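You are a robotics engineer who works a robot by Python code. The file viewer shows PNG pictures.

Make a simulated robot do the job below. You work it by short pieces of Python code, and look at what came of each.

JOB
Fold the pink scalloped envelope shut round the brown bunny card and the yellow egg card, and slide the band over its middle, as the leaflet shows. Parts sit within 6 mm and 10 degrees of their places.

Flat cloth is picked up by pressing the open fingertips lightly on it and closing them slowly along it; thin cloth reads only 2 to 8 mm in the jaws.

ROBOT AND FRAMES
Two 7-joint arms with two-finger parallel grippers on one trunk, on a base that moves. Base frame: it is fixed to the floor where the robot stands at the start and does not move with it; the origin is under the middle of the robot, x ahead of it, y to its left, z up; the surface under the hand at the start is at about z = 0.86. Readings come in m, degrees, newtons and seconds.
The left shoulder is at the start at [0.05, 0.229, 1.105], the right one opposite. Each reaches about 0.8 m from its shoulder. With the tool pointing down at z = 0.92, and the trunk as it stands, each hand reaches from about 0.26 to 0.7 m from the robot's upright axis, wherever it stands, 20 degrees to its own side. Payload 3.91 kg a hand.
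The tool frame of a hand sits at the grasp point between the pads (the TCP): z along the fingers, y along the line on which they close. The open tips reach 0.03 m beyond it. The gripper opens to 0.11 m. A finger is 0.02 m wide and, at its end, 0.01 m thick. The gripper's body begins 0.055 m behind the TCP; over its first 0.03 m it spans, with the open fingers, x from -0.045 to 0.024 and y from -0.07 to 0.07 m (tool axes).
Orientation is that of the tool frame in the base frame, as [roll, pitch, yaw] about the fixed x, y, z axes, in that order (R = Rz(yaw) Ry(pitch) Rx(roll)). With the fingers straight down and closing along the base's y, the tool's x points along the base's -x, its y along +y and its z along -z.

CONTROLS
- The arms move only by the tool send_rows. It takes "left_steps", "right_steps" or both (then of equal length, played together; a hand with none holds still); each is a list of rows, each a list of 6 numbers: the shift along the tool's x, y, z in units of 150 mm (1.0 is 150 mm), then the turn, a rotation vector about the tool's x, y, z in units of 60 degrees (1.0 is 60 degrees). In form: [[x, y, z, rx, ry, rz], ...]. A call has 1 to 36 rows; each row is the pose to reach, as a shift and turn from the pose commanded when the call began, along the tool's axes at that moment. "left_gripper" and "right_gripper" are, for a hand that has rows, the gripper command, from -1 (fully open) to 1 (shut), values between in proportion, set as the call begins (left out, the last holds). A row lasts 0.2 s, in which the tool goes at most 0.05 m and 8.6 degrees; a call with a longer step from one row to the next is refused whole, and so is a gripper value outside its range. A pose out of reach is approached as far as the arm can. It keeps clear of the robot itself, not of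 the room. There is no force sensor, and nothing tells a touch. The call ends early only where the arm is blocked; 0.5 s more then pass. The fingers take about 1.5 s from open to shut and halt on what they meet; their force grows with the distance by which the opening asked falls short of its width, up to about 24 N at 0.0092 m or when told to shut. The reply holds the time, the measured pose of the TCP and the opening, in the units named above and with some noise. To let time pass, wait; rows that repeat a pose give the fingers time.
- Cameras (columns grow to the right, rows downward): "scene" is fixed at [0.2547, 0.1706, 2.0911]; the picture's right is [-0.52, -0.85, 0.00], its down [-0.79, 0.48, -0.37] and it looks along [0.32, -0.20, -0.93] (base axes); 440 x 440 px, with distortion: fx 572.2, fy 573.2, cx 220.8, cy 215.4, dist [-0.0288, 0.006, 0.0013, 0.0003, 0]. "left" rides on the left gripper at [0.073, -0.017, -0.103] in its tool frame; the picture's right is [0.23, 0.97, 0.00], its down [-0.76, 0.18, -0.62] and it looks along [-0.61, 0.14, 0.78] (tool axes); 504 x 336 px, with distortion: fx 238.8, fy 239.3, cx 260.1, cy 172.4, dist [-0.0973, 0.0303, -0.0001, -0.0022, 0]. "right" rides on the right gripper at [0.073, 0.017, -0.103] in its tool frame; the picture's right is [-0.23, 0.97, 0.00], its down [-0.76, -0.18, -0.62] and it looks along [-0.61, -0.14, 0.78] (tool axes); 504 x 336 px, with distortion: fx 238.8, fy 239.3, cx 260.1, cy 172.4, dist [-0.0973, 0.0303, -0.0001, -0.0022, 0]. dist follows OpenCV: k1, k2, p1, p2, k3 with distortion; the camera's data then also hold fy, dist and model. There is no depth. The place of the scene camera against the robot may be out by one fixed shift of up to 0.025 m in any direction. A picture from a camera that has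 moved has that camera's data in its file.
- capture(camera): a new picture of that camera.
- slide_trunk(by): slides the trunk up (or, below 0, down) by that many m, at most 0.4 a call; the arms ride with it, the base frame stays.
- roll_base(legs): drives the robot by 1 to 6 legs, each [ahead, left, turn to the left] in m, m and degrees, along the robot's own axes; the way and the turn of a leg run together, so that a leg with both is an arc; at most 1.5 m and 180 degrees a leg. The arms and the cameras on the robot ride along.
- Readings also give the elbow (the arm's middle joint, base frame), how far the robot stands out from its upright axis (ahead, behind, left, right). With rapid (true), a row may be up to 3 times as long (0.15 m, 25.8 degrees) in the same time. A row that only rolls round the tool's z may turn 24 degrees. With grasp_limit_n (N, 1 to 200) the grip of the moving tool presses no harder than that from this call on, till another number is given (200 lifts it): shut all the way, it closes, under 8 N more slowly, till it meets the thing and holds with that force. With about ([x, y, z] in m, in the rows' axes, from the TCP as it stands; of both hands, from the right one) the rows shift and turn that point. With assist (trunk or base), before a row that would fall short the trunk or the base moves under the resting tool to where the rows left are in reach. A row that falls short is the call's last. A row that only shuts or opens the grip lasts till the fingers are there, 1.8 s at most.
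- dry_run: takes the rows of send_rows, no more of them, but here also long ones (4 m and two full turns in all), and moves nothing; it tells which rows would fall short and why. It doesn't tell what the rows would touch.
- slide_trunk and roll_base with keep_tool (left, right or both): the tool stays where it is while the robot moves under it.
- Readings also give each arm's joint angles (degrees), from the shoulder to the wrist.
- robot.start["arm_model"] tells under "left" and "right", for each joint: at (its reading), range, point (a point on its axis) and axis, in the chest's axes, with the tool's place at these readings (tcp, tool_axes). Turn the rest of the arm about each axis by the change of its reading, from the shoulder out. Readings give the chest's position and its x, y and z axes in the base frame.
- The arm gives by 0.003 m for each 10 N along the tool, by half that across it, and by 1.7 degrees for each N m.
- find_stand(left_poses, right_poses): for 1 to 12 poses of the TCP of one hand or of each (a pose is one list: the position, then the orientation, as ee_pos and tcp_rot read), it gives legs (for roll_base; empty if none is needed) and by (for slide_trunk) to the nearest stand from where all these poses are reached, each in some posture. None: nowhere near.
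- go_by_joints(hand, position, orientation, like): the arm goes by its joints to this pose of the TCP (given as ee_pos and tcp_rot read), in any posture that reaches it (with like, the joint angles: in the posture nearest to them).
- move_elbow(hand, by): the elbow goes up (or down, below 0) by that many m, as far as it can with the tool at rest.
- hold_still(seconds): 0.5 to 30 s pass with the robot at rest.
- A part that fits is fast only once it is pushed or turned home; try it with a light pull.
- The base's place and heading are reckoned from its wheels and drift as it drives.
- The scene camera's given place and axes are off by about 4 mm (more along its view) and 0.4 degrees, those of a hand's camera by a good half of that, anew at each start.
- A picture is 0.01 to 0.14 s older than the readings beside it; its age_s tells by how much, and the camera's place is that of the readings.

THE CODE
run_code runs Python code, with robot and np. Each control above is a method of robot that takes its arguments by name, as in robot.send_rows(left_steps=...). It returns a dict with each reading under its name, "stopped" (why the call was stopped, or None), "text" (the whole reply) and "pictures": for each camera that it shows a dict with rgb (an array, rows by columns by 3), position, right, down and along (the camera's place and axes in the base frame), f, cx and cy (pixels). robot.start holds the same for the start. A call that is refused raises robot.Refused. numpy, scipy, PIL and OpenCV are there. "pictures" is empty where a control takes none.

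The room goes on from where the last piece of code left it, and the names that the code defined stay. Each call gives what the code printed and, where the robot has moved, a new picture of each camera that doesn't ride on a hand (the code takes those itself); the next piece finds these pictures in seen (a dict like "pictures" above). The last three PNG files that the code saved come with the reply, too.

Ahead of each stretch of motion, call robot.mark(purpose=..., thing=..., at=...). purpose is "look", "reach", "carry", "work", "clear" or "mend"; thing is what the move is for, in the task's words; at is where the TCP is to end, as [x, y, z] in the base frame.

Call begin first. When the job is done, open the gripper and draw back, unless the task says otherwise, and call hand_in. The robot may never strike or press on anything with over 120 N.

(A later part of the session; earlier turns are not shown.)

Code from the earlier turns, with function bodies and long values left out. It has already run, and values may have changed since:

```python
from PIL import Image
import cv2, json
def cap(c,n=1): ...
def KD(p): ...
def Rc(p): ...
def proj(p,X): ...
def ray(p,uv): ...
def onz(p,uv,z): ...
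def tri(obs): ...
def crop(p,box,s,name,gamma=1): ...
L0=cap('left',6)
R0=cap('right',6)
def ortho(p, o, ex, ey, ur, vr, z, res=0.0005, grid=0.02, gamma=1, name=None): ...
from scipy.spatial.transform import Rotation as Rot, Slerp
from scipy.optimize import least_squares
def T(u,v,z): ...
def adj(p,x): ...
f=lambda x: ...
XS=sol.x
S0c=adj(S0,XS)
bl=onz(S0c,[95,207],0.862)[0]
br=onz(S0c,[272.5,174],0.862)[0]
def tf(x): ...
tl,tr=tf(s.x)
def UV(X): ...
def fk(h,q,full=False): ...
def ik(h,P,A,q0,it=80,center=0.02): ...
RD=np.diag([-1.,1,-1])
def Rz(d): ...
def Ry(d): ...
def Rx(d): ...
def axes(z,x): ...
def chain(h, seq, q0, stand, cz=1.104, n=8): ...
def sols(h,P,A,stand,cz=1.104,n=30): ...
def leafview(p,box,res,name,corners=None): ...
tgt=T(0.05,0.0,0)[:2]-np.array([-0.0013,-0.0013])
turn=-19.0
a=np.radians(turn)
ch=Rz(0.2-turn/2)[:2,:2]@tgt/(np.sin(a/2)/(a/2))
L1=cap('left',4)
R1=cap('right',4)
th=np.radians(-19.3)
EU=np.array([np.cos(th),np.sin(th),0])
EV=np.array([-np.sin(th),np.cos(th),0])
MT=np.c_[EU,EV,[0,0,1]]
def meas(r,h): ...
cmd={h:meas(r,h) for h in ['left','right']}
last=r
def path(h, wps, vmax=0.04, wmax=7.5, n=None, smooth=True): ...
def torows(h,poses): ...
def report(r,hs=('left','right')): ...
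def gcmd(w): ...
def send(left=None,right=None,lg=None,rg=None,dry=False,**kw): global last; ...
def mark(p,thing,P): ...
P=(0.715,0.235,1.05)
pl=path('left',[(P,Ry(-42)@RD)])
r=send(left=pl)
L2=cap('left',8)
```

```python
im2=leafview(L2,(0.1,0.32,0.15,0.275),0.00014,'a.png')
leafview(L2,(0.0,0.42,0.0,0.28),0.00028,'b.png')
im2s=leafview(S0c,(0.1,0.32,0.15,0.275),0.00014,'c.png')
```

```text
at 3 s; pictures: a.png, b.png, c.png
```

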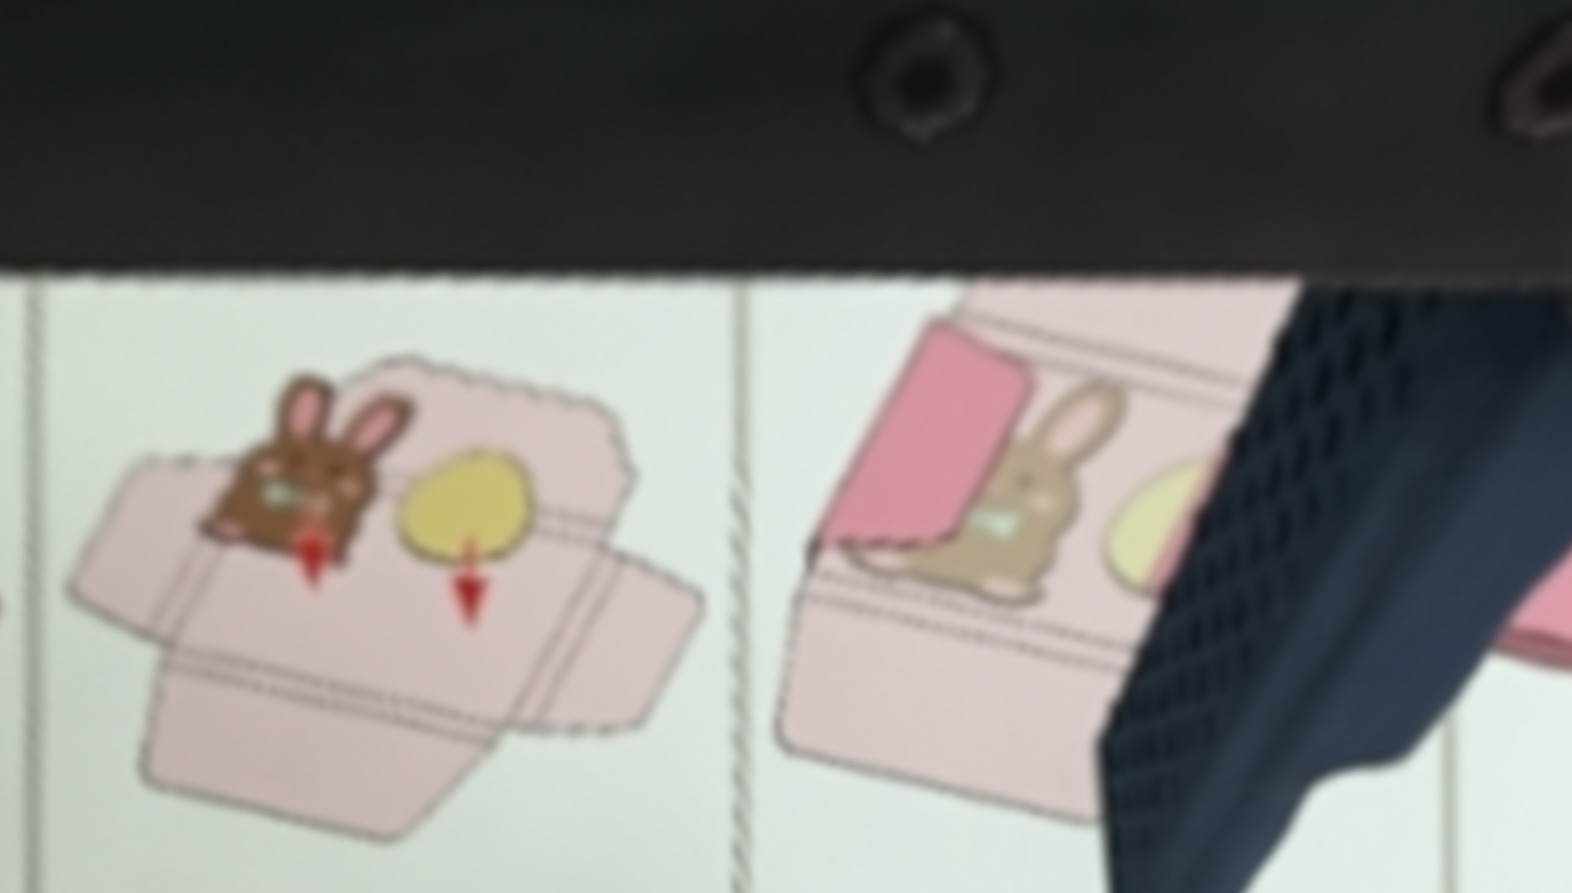

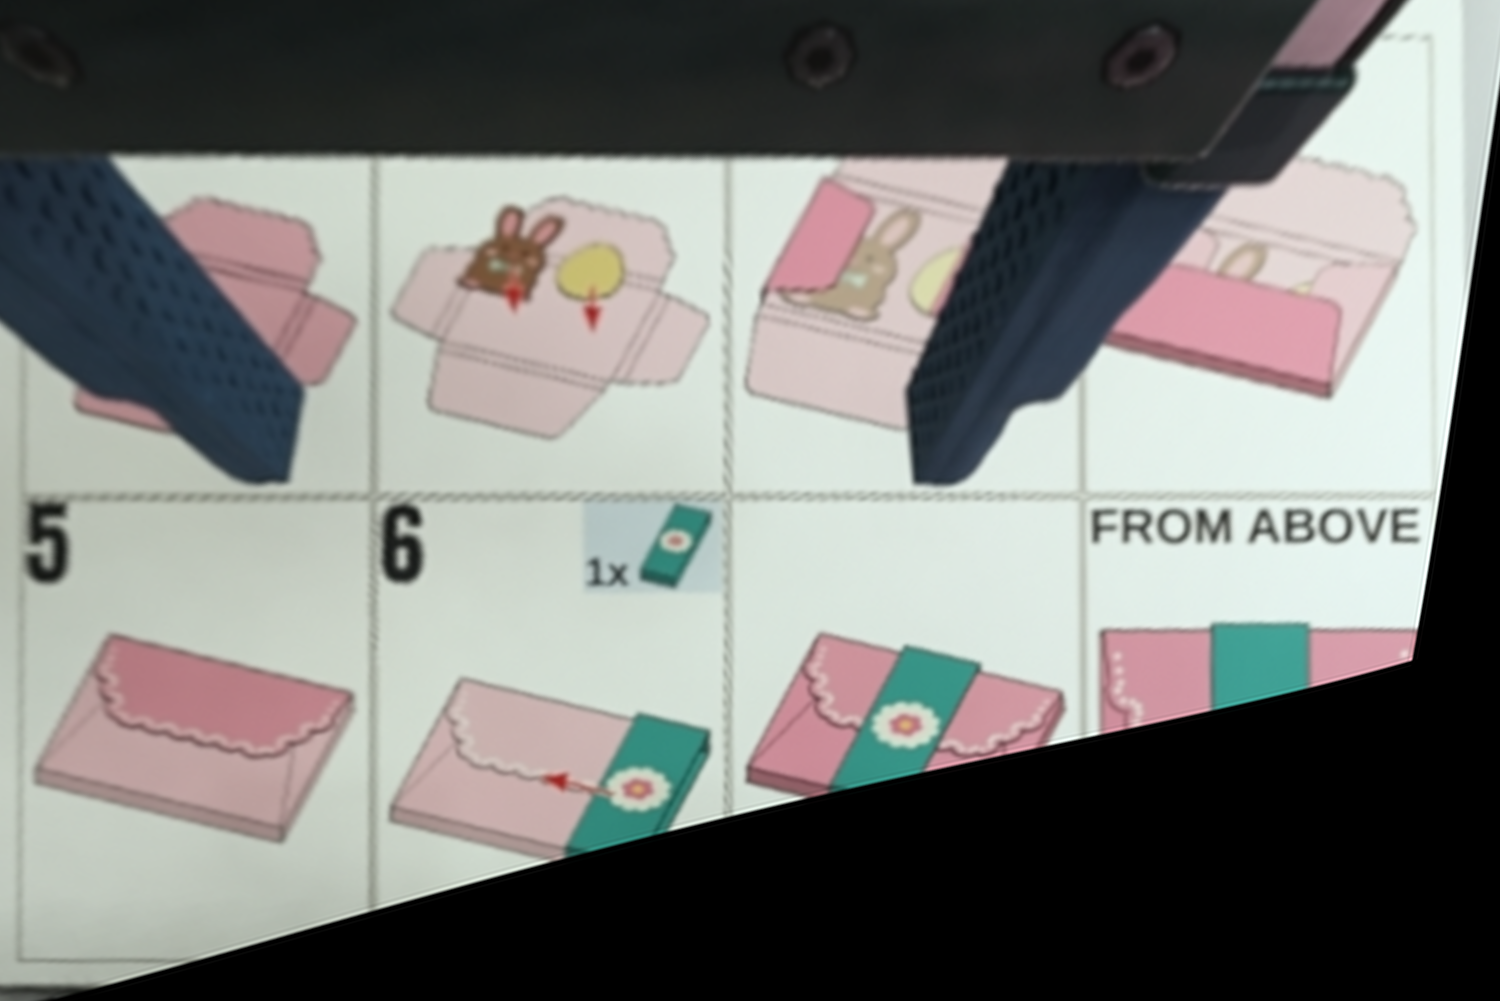

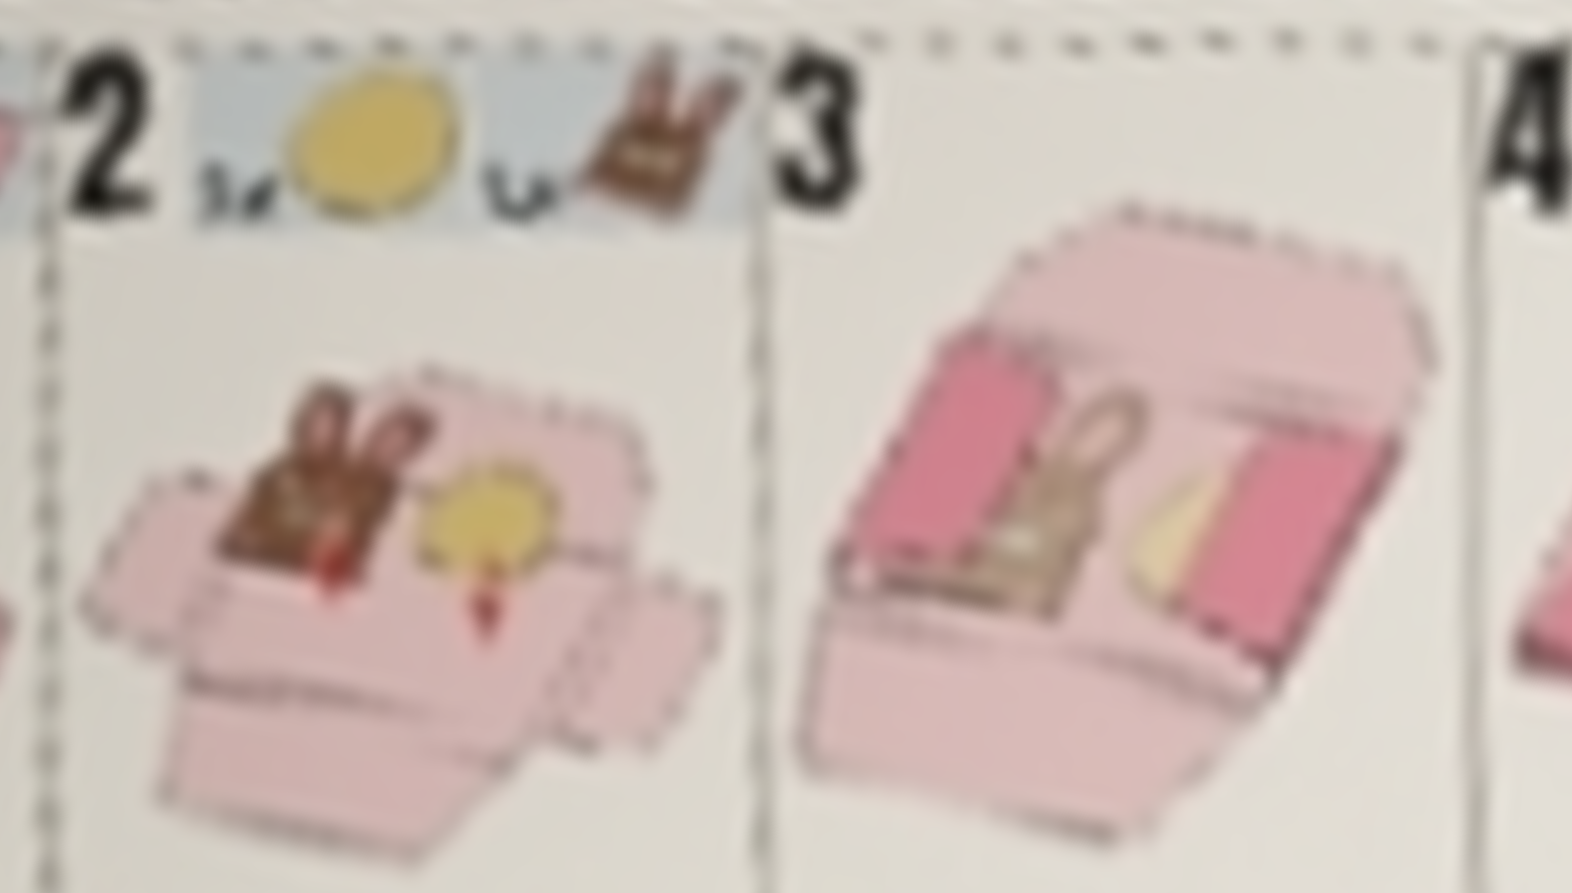

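```python
def warp_panel(im,c,ax,ay,dz,res=0.2):
    xs=np.arange(-90,90,res); ys=np.arange(80,-80,-res)
    Y,Xx=np.meshgrid(ys,xs,indexing='ij')
    mx=c[0]+ax[0]*Xx+ay[0]*Y; my=c[1]+ax[1]*Xx+ay[1]*Y-dz
    o=cv2.remap(im,mx.astype(np.float32),my.astype(np.float32),cv2.INTER_CUBIC); ov=o.copy()
    for g in range(-80,81,10):
        cv2.line(ov,(int((g+90)/res),0),(int((g+90)/res),o.shape[0]),(0,0,255),1); cv2.line(ov,(0,int((80-g)/res)),(o.shape[1],int((80-g)/res)),(0,0,255),1)
    o=cv2.addWeighted(ov,0.25,o,0.75,0)
    for g in range(-80,81,10):
        cv2.putText(o,str(g),(int((g+90)/res)+2,12),0,0.4,(255,0,0),1); cv2.putText(o,str(g),(2,int((80-g)/res)-2),0,0.4,(255,0,0),1)
    return o
ax2=np.array([2.29,0.49]); ay2=np.array([0.785,-1.527]); c2=np.array([388.5,592])
ax3=ax2*1.3; ay3=ay2*1.3; c3=np.array([817.6,574.6])+73.7*ax3+59.25*ay3
a=warp_panel(im2,c2,ax2,ay2,0); b=warp_panel(im2,c2,ax2,ay2,88); c=warp_panel(im2,c3,ax3,ay3,0); 
Image.fromarray(np.hstack([a,b])).save('a.png'); Image.fromarray(c).save('b.png')
A_=ortho(L1,[0,0],EU,EV,(0.57,0.73),(0.24,0.43),0.873,res=0.0002,grid=0.01,name='c.png')
```

```text
at 3 s; pictures: a.png, b.png, c.png
```

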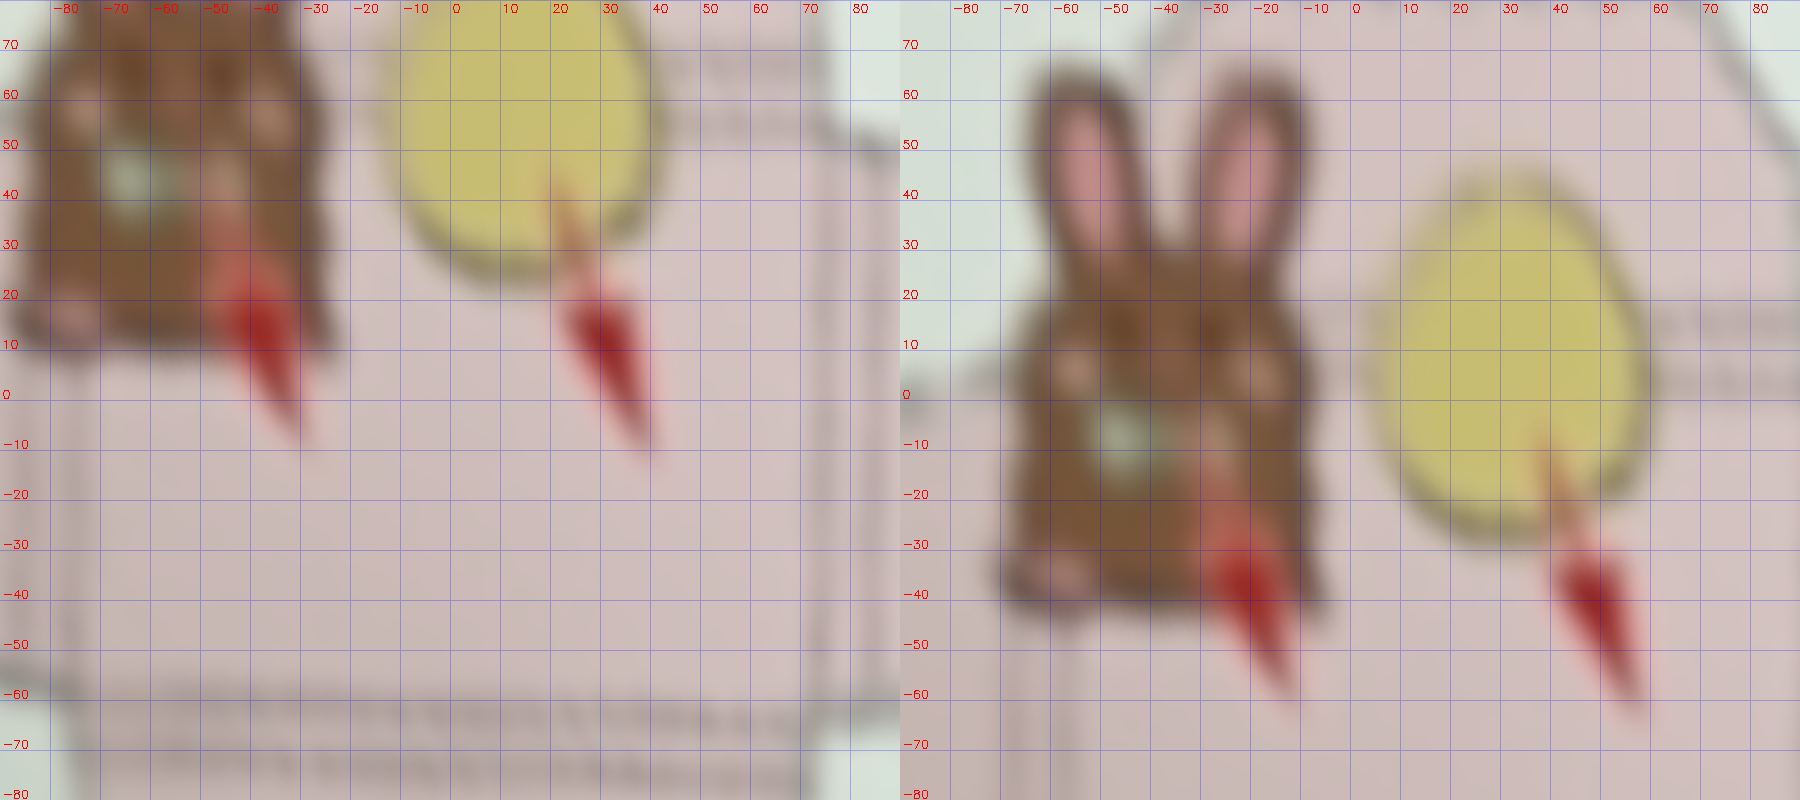

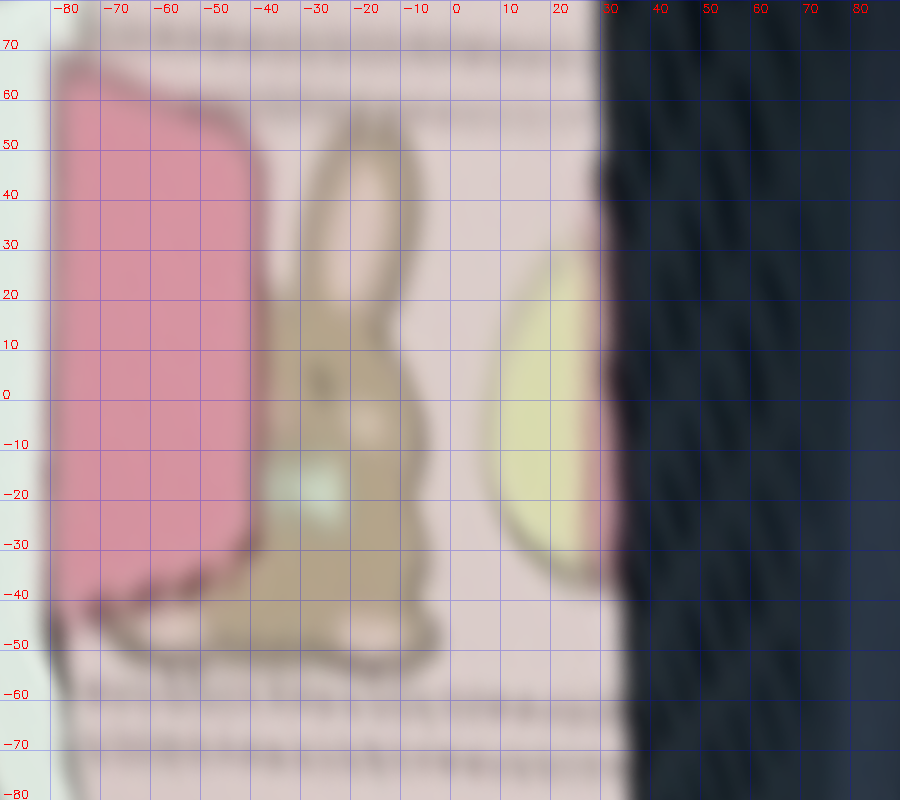

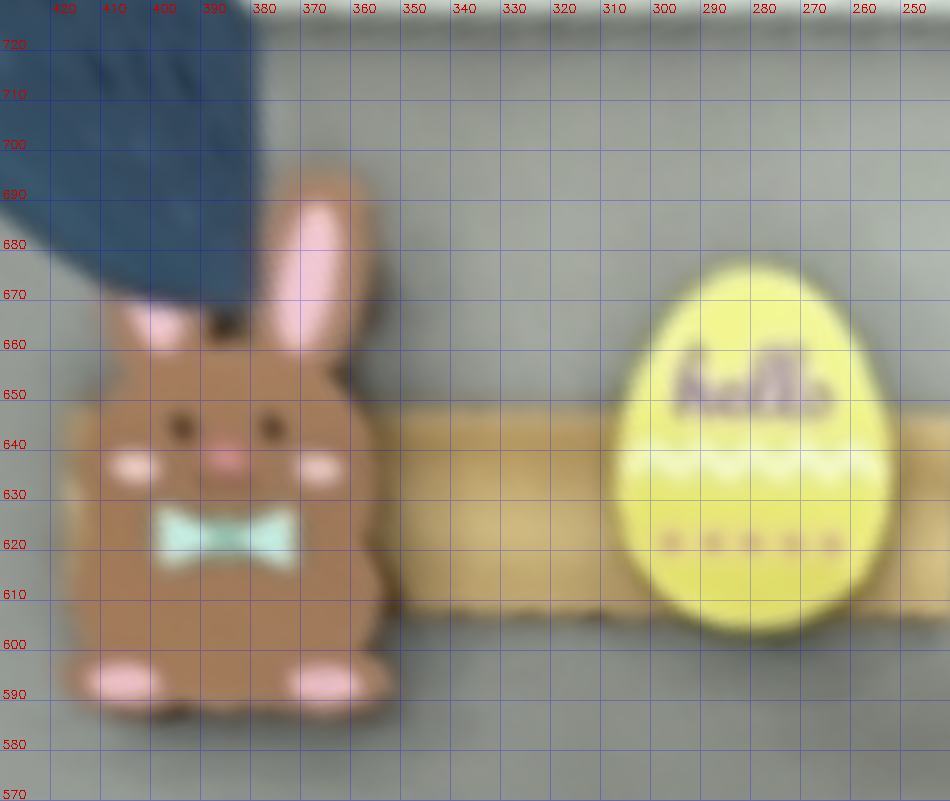

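```python
P=(0.622,0.385,0.945)
mark('reach','brown bunny card',(0.622,0.385,0.90))
pl=path('left',[(P,RD)])
r=send(left=pl,lg=0.082)
L3=cap('left',6); crop(L3,(0,0,504,336),3,'a.png')
ortho(L3,[0,0],EU,EV,(0.57,0.73),(0.22,0.44),0.873,res=0.0002,grid=0.01,name='b.png');
```

```text
left uvz [622.4 385.1 945.1] d [0.4 0.1 0.1] drot [-0.3 -0.   0.1] w 0.0819 q [  95.   46.  -93.   62.  -87.   92. -165.]
t 4.8 stopped None chest [0.0493, -0.0141, 1.1055]
at 5 s; pictures: scene, a.png, b.png
```

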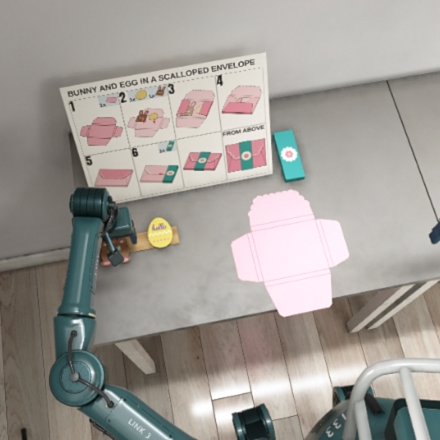

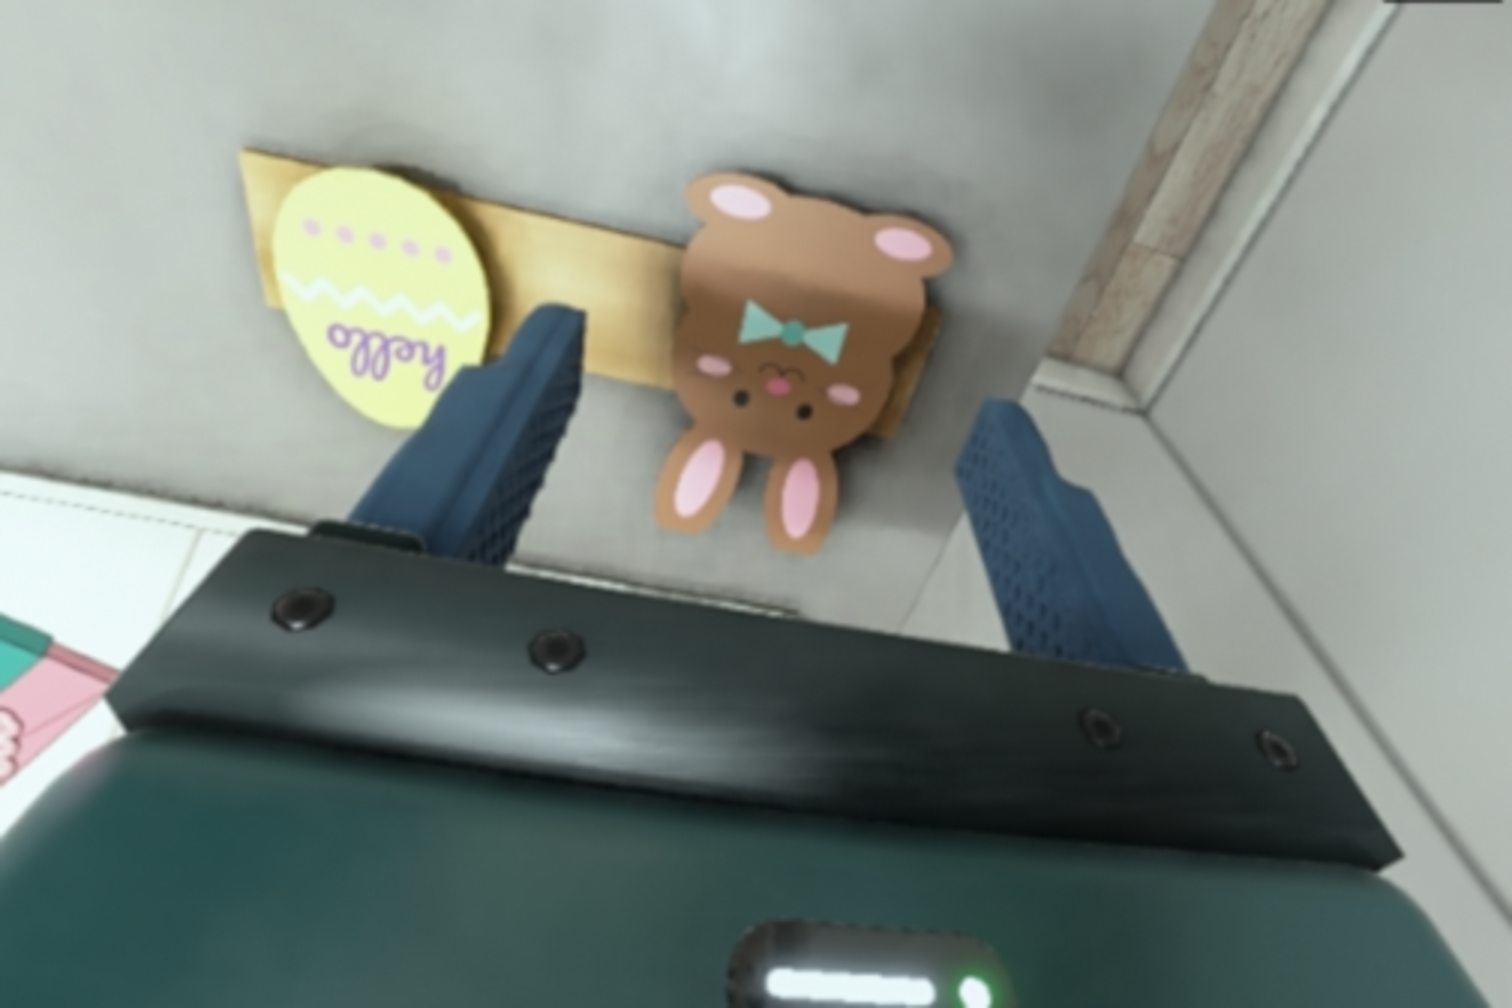

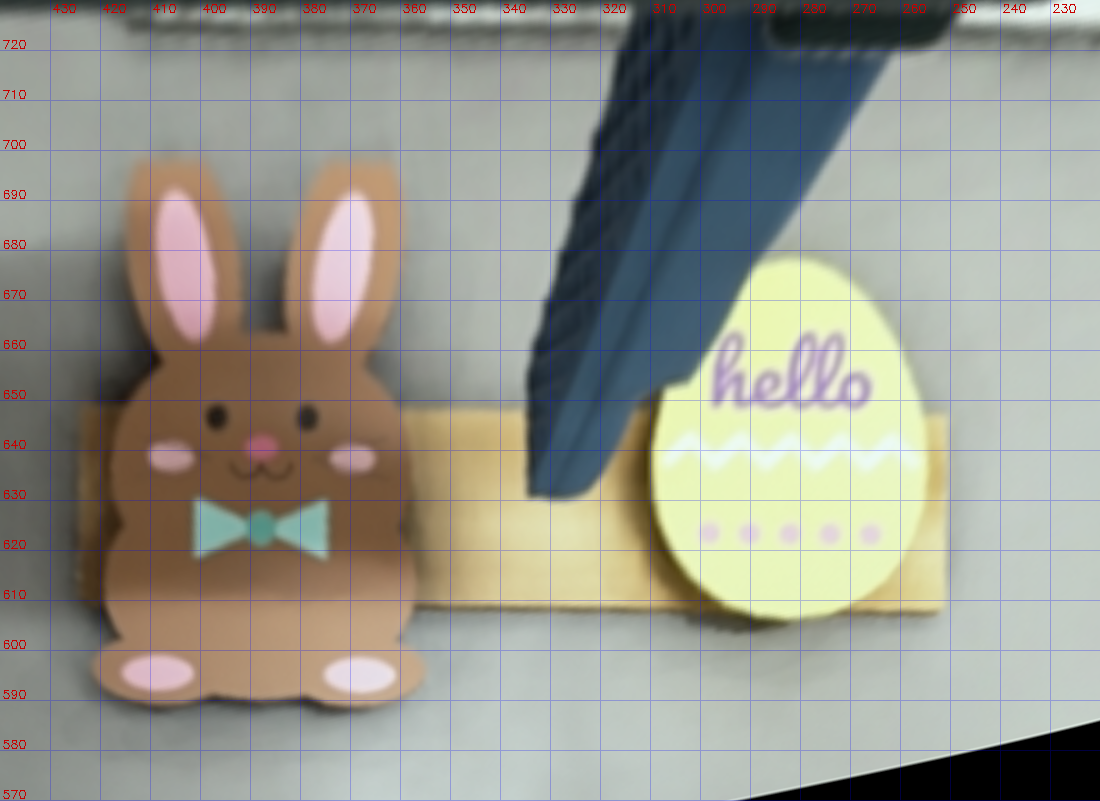

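```python
def camtool(p,r,h):
    P=np.array(r[h+'_ee_pos']); A=Rot.from_euler('xyz',r[h+'_tcp_rot'],degrees=True).as_matrix()
    q=dict(p); q['position']=A.T@(p['position']-P)
    for k in ['right','down','along']: q[k]=A.T@p[k]
    return q
q=camtool(L3,last,'left'); print(q['position'],q['right'],q['down'],q['along'])
for w,pts in [(0.0819,[(585,311),(986,402),(955,467)]),(0.1099,[(514,297),(1050,412),(1011,481),(514,381)])]:
    for pt,s in zip(pts,[-1,1,1,-1]):
        uv=(np.array(pt)+0.5)/3-0.5; d=ray(q,uv)[0]; t=(s*w/2-q['position'][1])/d[1]
        print(w,(1e3*(q['position']+t*d)).round(1))
def zoom(p,c,r,s=12,gamma=1):
    M=np.array([[1/s,0,c[0]-r],[0,1/s,c[1]-r]]); im=cv2.warpAffine(p['rgb'],M,(2*r*s,2*r*s),flags=cv2.INTER_CUBIC|cv2.WARP_INVERSE_MAP)
    if gamma!=1: im=(255*(im/255.)**gamma).astype(np.uint8)
    ov=im.copy()
    for k in range(-r,r+1):
        if (c[0]+k)%5==0: cv2.line(ov,((k+r)*s,0),((k+r)*s,2*r*s),(255,0,0),1)
        if (c[1]+k)%5==0: cv2.line(ov,(0,(k+r)*s),(2*r*s,(k+r)*s),(255,0,0),1)
    im=cv2.addWeighted(ov,0.3,im,0.7,0)
    for k in range(-r,r+1):
        if (c[0]+k)%5==0: cv2.putText(im,str(c[0]+k),((k+r)*s+1,10),0,0.35,(255,255,0),1)
        if (c[1]+k)%5==0: cv2.putText(im,str(c[1]+k),(1,(k+r)*s-1),0,0.35,(255,255,0),1)
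    return im
Image.fromarray(np.vstack([np.hstack([zoom(L3,(185,112),22),zoom(L3,(330,145),22),zoom(L3,(160,75),22)]),np.hstack([zoom(L2,(163,110),22),zoom(L2,(350,150),22),zoom(L3,(85,60),22)])])).save('a.png')
crop(L1,(120,60,380,200),6,'b.png')
```

```text
[ 0.07352071 -0.01777847 -0.10330833] [ 0.22837055  0.97355489 -0.00139752] [-0.76064795  0.17754189 -0.62443816] [-0.60768741  0.14370552  0.78105827]
0.0819 [ 15.3 -41.   21.9]
0.0819 [11.7 41.  27.5]
0.0819 [-5.6 41.  28.1]
0.1099 [ 13.6 -55.   25.4]
0.1099 [13.1 54.9 26.8]
0.1099 [-6.2 54.9 28. ]
0.1099 [ -4.9 -55.   26.2]
at 5 s; pictures: a.png, b.png
```

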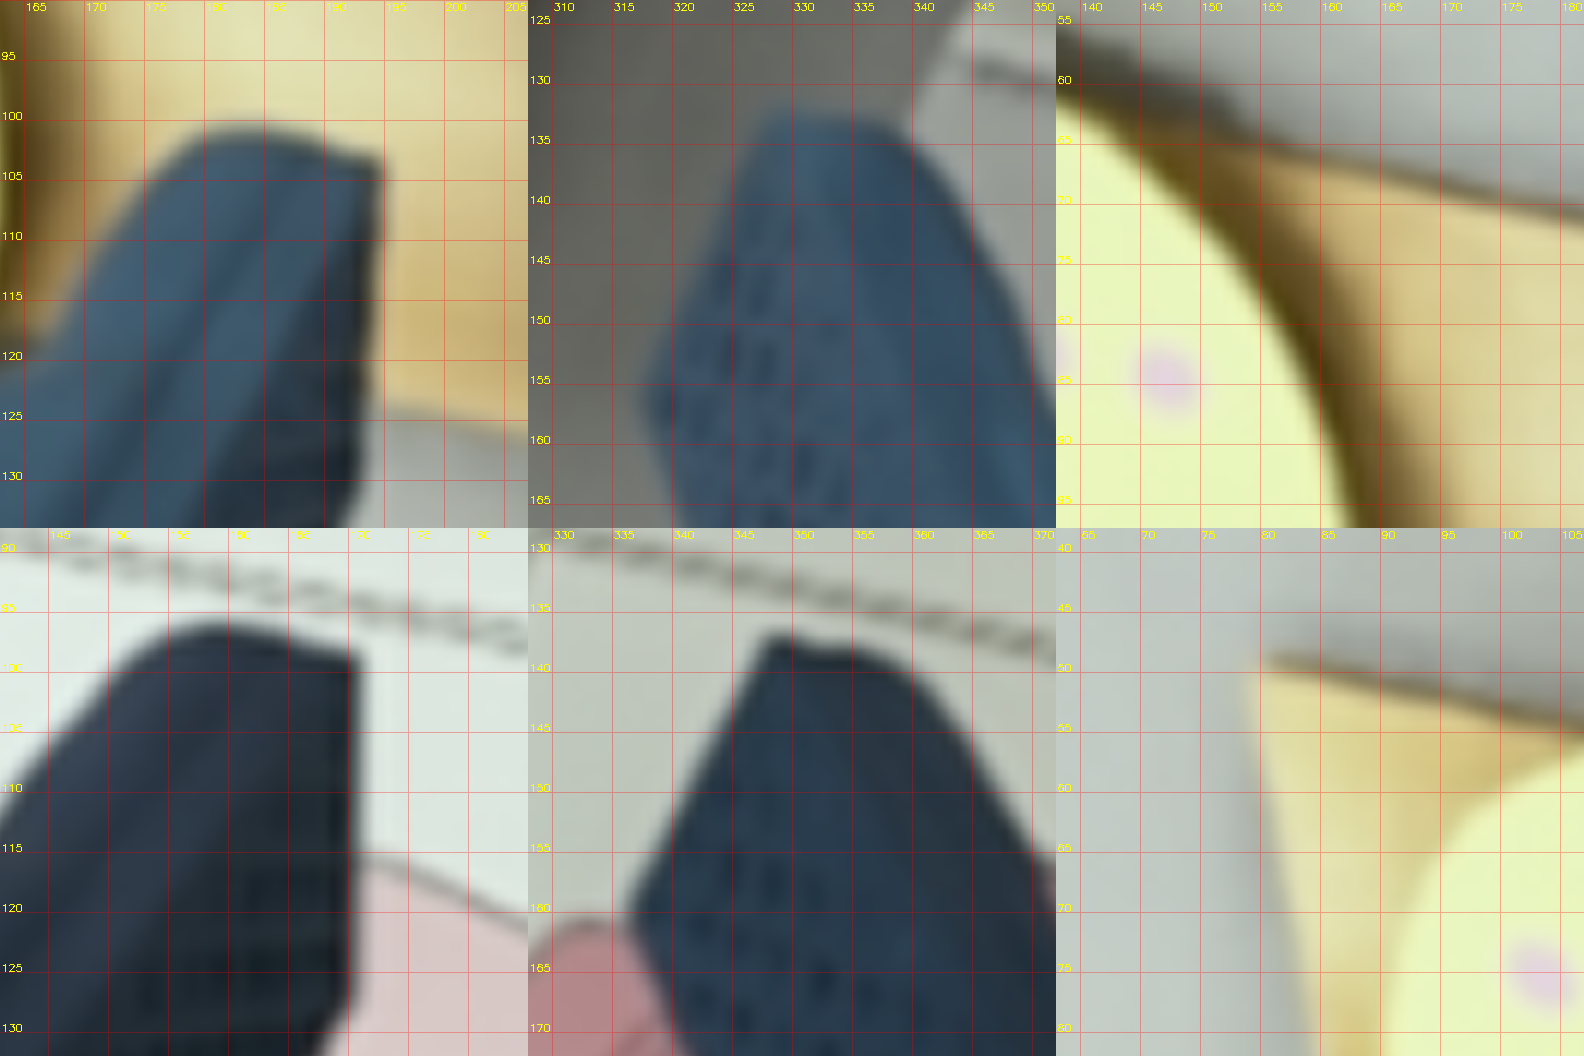

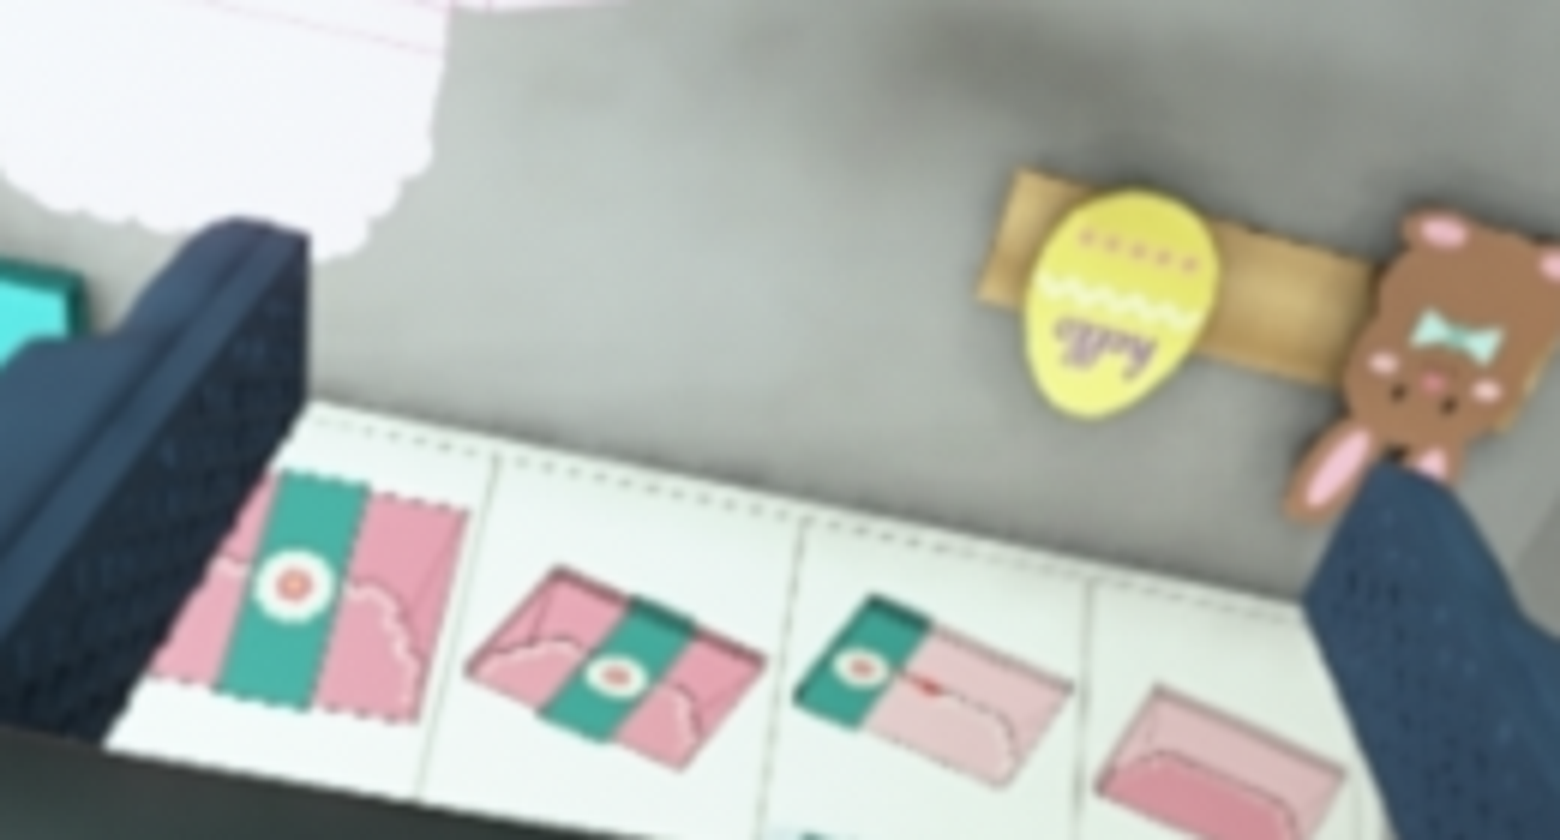

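```python
ps=[robot.capture(camera='left')['pictures']['left'] for i in range(6)]
print(np.array([p['position'] for p in ps]), np.array([p['along'] for p in ps]))
def nomcam(h):
    s=1 if h=='left' else -1
    return dict(position=np.array([0.0730,-0.0175*s,-0.1033]),right=np.array([0.2272*s,0.9738,0]),down=np.array([-0.7620,0.1778*s,-0.6226]),along=np.array([-0.6063,0.1414*s,0.7825]),
                f=238.8,fy=239.3,cx=260.1,cy=172.4,dist=L3['dist'])
for p,r_,h in [(L0,robot.start,'left'),(R0,robot.start,'right'),(L3,last,'left')]:
    q=camtool(p,r_,h); print(q['position'].round(4),q['right'].round(4),q['down'].round(4),q['along'].round(4))
obsL=[(0.0819,1,-1,(195.2,103.0)),(0.0819,1,1,(327.3,131.7)),(0.0819,-1,1,(317.3,156)),(0.1099,1,-1,(171.2,98.3)),(0.1099,-1,-1,(170.7,128)),(0.1099,1,1,(347.7,136.3)),(0.1099,-1,1,(336,160))]
def ff(x):
    q=adj(nomcam('left'),x)
    X=[(sx*x[6],sy*(w/2+x[8]),x[7]) for w,sx,sy,uv in obsL]
    return np.r_[((proj(q,X)-np.array([o[3] for o in obsL]))/0.4).ravel(),x[:3]/0.0018,x[3:6]/np.radians(0.25),(x[6]-0.01)/0.001,(x[7]-0.03)/0.003,x[8]/0.0005]
s=least_squares(ff,np.r_[np.zeros(6),0.01,0.03,0]); print((s.x*1e3).round(2),s.fun.round(1))
Image.fromarray(np.vstack([np.hstack([zoom(R0,(355,115),22),zoom(R0,(172,150),22)])])).save('a.png')
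```

```text
[[0.6396 0.1656 1.0485]
 [0.6396 0.1656 1.0485]
 [0.6396 0.1656 1.0485]
 [0.6396 0.1656 1.0485]
 [0.6396 0.1656 1.0485]
 [0.6396 0.1656 1.0485]] [[ 0.6198 -0.068  -0.7818]
 [ 0.6198 -0.068  -0.7818]
 [ 0.6198 -0.068  -0.7818]
 [ 0.6198 -0.068  -0.7818]
 [ 0.6198 -0.068  -0.7818]
 [ 0.6198 -0.068  -0.7818]]
[ 0.0727 -0.0179 -0.1031] [2.260e-01 9.742e-01 7.000e-04] [-0.7621  0.1772 -0.6227] [-0.6067  0.1402  0.7824]
[ 0.074   0.0182 -0.1035] [-0.2248  0.9744 -0.    ] [-0.7631 -0.1761 -0.6219] [-0.606  -0.1398  0.7831]
[ 0.0735 -0.0178 -0.1033] [ 0.2284  0.9736 -0.0014] [-0.7606  0.1775 -0.6244] [-0.6077  0.1437  0.7811]
[-2.23  0.67  0.27 -0.99 -0.59  2.04  9.64 29.24  0.32] [ 0.2  0.7  1.4 -0.2 -1.2  0.4 -0.3  0.4  0.3 -1.1  0.4 -0.3 -0.8  0.
 -1.2  0.4  0.2 -0.2 -0.1  0.5 -0.4 -0.3  0.6]
at 5 s; pictures: a.png
```

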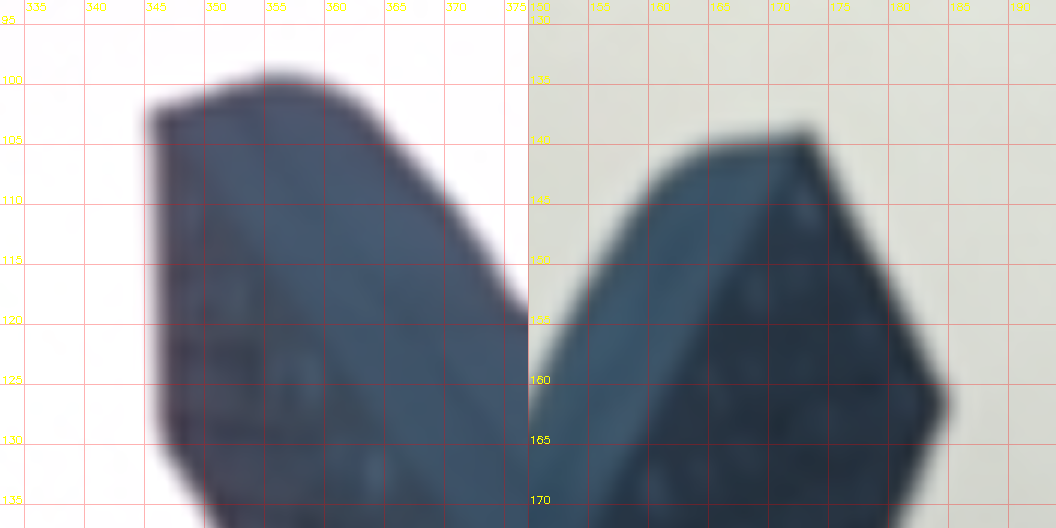

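```python
def toolpose(p,h):
    n=nomcam(h); A=Rc(p).T@Rc(n); return p['position']-A@n['position'],A
def cal(p,h,x=None):
    x=XC[h] if x is None else x
    P,A=toolpose(p,h); q=dict(p); n=adj(nomcam(h),x)
    q['position']=P+A@n['position']
    for k in ['right','down','along']: q[k]=A@n[k]
    return q
obsR=[(0.1099,1,1,(345.3,101.8)),(0.1099,-1,1,(346.2,130.5)),(0.1099,1,-1,(173.8,138.5)),(0.1099,-1,-1,(185.3,161.7))]
def px_from_ortho(p,u,v,z,thd):
    t=np.radians(thd); return proj(p,[(u*np.cos(t)-v*np.sin(t))/1e3,(u*np.sin(t)+v*np.cos(t))/1e3,z])[0]
O=[] # name, view, px
def addo(view,p,z,thd,d):
    for k,(u,v) in d.items(): O.append((k,view,px_from_ortho(p,u,v,z,thd)))
addo('L0',L0,0.86,-18.7,dict(eTL=(605,72.2),eTLo=(617.3,71.2),eLn=(507,125.3),eLf=(584,124.7),eTm=(603.5,82)))
addo('R0',R0,0.86,-18.7,dict(eTR=(602.8,-76),eBL=(485.6,73),eBR=(484.8,-75.3),eLn=(507,125.5),eBRo=(473.5,-74.3),eTRm=(601.3,-85.8)))
addo('L1',L1,0.86,-18.7,dict(eTL=(604.5,69.8),eTLo=(617,69.5),eTR=(602.8,-78.7),eLf=(584,122.8),eTm=(603,80),eTRm=(601.5,-88.8)))
addo('R1',R1,0.86,-18.7,dict(eTL=(606,70.7),eTLo=(618,70.2),eBR=(485,-76.4),eBRo=(474,-75.4),eTm=(604.5,81)))
addo('L0',L0,0.87,-18.7,dict(bow=(629.3,380),chL=(643.7,398),chR=(643,361.3),ftL=(600.3,401.3),ftR=(599,360.3),dot=(627,274.5)))
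addo('R0',R0,0.87,-18.7,dict(chR=(641.8,364.5),nose=(643.5,383.5),sNR=(606.5,224)))
addo('L1',L1,0.873,-19.3,dict(bow=(622.5,385),chL=(636.7,403),chR=(636.3,366.2),ftL=(593.6,405.2),ftR=(593.2,365),dot=(621.5,279.7),nose=(638.5,385)))
addo('L3',L3,0.873,-19.3,dict(bow=(624.4,387.8),chL=(638.7,405.9),chR=(638.3,369.5),ftL=(595.4,408.5),ftR=(595,368.1),dot=(623.3,282),nose=(640.6,387.8),sFR=(647.3,250.5),sNR=(608.2,251.5)))
O+= [('sNR','L1',(120+1017.5/6-0.5,60+170/6-0.5)),('sFR','L1',(120+978/6-0.5,60+299/6-0.5))]
views=dict(L0=(L0,'left',1),R0=(R0,'right',1),L1=(L1,'left',0),R1=(R1,'right',0),L3=(L3,'left',0))
names=sorted({o[0] for o in O})
def unpack(x):
    return dict(left=x[:6],right=x[6:12]),x[12:15],x[15:18],{n:x[18+3*i:21+3*i] for i,n in enumerate(names)}
def fb(x):
    xc,g,od,pts=unpack(x); res=[]
    cams={k:cal(p,h,xc[h]) for k,(p,h,old) in views.items()}
    for h,ob in [('left',obsL),('right',obsR)]:
        X=[(sx*g[0],sy*(w/2+g[2]),g[1]) for w,sx,sy,uv in ob]
        res+=list(((proj(adj(nomcam(h),xc[h]),X)-np.array([o[3] for o in ob]))/0.4).ravel())
        res+=list(xc[h][:3]/0.0016)+list(xc[h][3:]/np.radians(0.2))
    res+=[(g[0]-0.01)/0.001,(g[1]-0.03)/0.003,g[2]/0.0005]+list(od/[0.004,0.004,0.5])
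    for n,v,uv in O:
        X=pts[n]
        if views[v][2]: X=Rz(od[2])@X+[od[0],od[1],0]
        res+=list((proj(cams[v],X)[0]-uv)/0.3)
    ze=[pts[n][2] for n in names if n[0]=='e']; res+=list((ze-np.mean(ze))/0.0001)
    zb=[pts[n][2] for n in ['bow','chL','chR','ftL','ftR','nose']]; res+=list((zb-np.mean(zb))/0.0002)
    res+=[(pts['sNR'][2]-pts['sFR'][2])/0.0001]
    return np.array(res)
x0=np.r_[np.zeros(12),0.01,0.03,0,0,0,0,np.concatenate([onz(views[[o for o in O if o[0]==n][0][1]][0],[o for o in O if o[0]==n][0][2],0.865)[0] for n in names])]
s=least_squares(fb,x0,x_scale=0.001); XC,g,od,pts=unpack(s.x)
print({k:(v*1e3).round(2) for k,v in XC.items()},g*1e3,od,np.sqrt(np.mean(s.fun**2)))
for n in names: print(n,(MT.T@pts[n]*1e3).round(1))
for h,p in [('left',L3)]:
    P,A=toolpose(p,h); print(MT.T@P*1e3, np.degrees(Rot.from_matrix(MT.T@A@cmd[h][1].T).as_rotvec()))
```

```text
{'left': array([-1.81, -0.03,  1.2 , -5.38, -5.85,  0.28]), 'right': array([ 1.  ,  1.44, -1.  ,  5.85, -5.83,  2.89])} [ 9.65482966 29.26069568  0.12344115] [0.00030135 0.00135216 0.01007015] 0.716943764847913
bow [628.  388.8 870.6]
chL [642.5 407.1 870.6]
chR [642.  370.3 870.5]
dot [626.4 282.6 871.2]
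eBL [488.   78.6 856.8]
eBR [488.5 -70.9 856.8]
eBRo [477.2 -70.  856.8]
eLf [587.3 131.5 856.8]
eLn [509.5 132.  856.8]
eTL [608.9  78.8 856.8]
eTLo [621.3  78.3 856.8]
eTR [608.3 -71.  856.8]
eTRm [607.  -81.1 856.8]
eTm [607.3  88.8 856.8]
ftL [598.8 409.7 870.6]
ftR [598.3 368.9 870.6]
nose [644.1 389.  870.6]
sFR [657.8 242.5 857.9]
sNR [615.8 243.3 857.8]
[622.0706385  385.06617076 945.28427006] [-0.18942061 -0.11127569  0.17022245]
at 5 s; pictures: none, as the robot has not moved
```

```python
crop(R0,(430,150,504,215),18,'a.png',gamma=0.6)
crop(L3,(70,35,330,195),6,'b.png',gamma=0.6)
S2=adj(cap('scene',8),XS)
crop(S2,(85,195,195,280),12,'c.png',gamma=0.7)
```

```text
at 5 s; pictures: a.png, b.png, c.png
```

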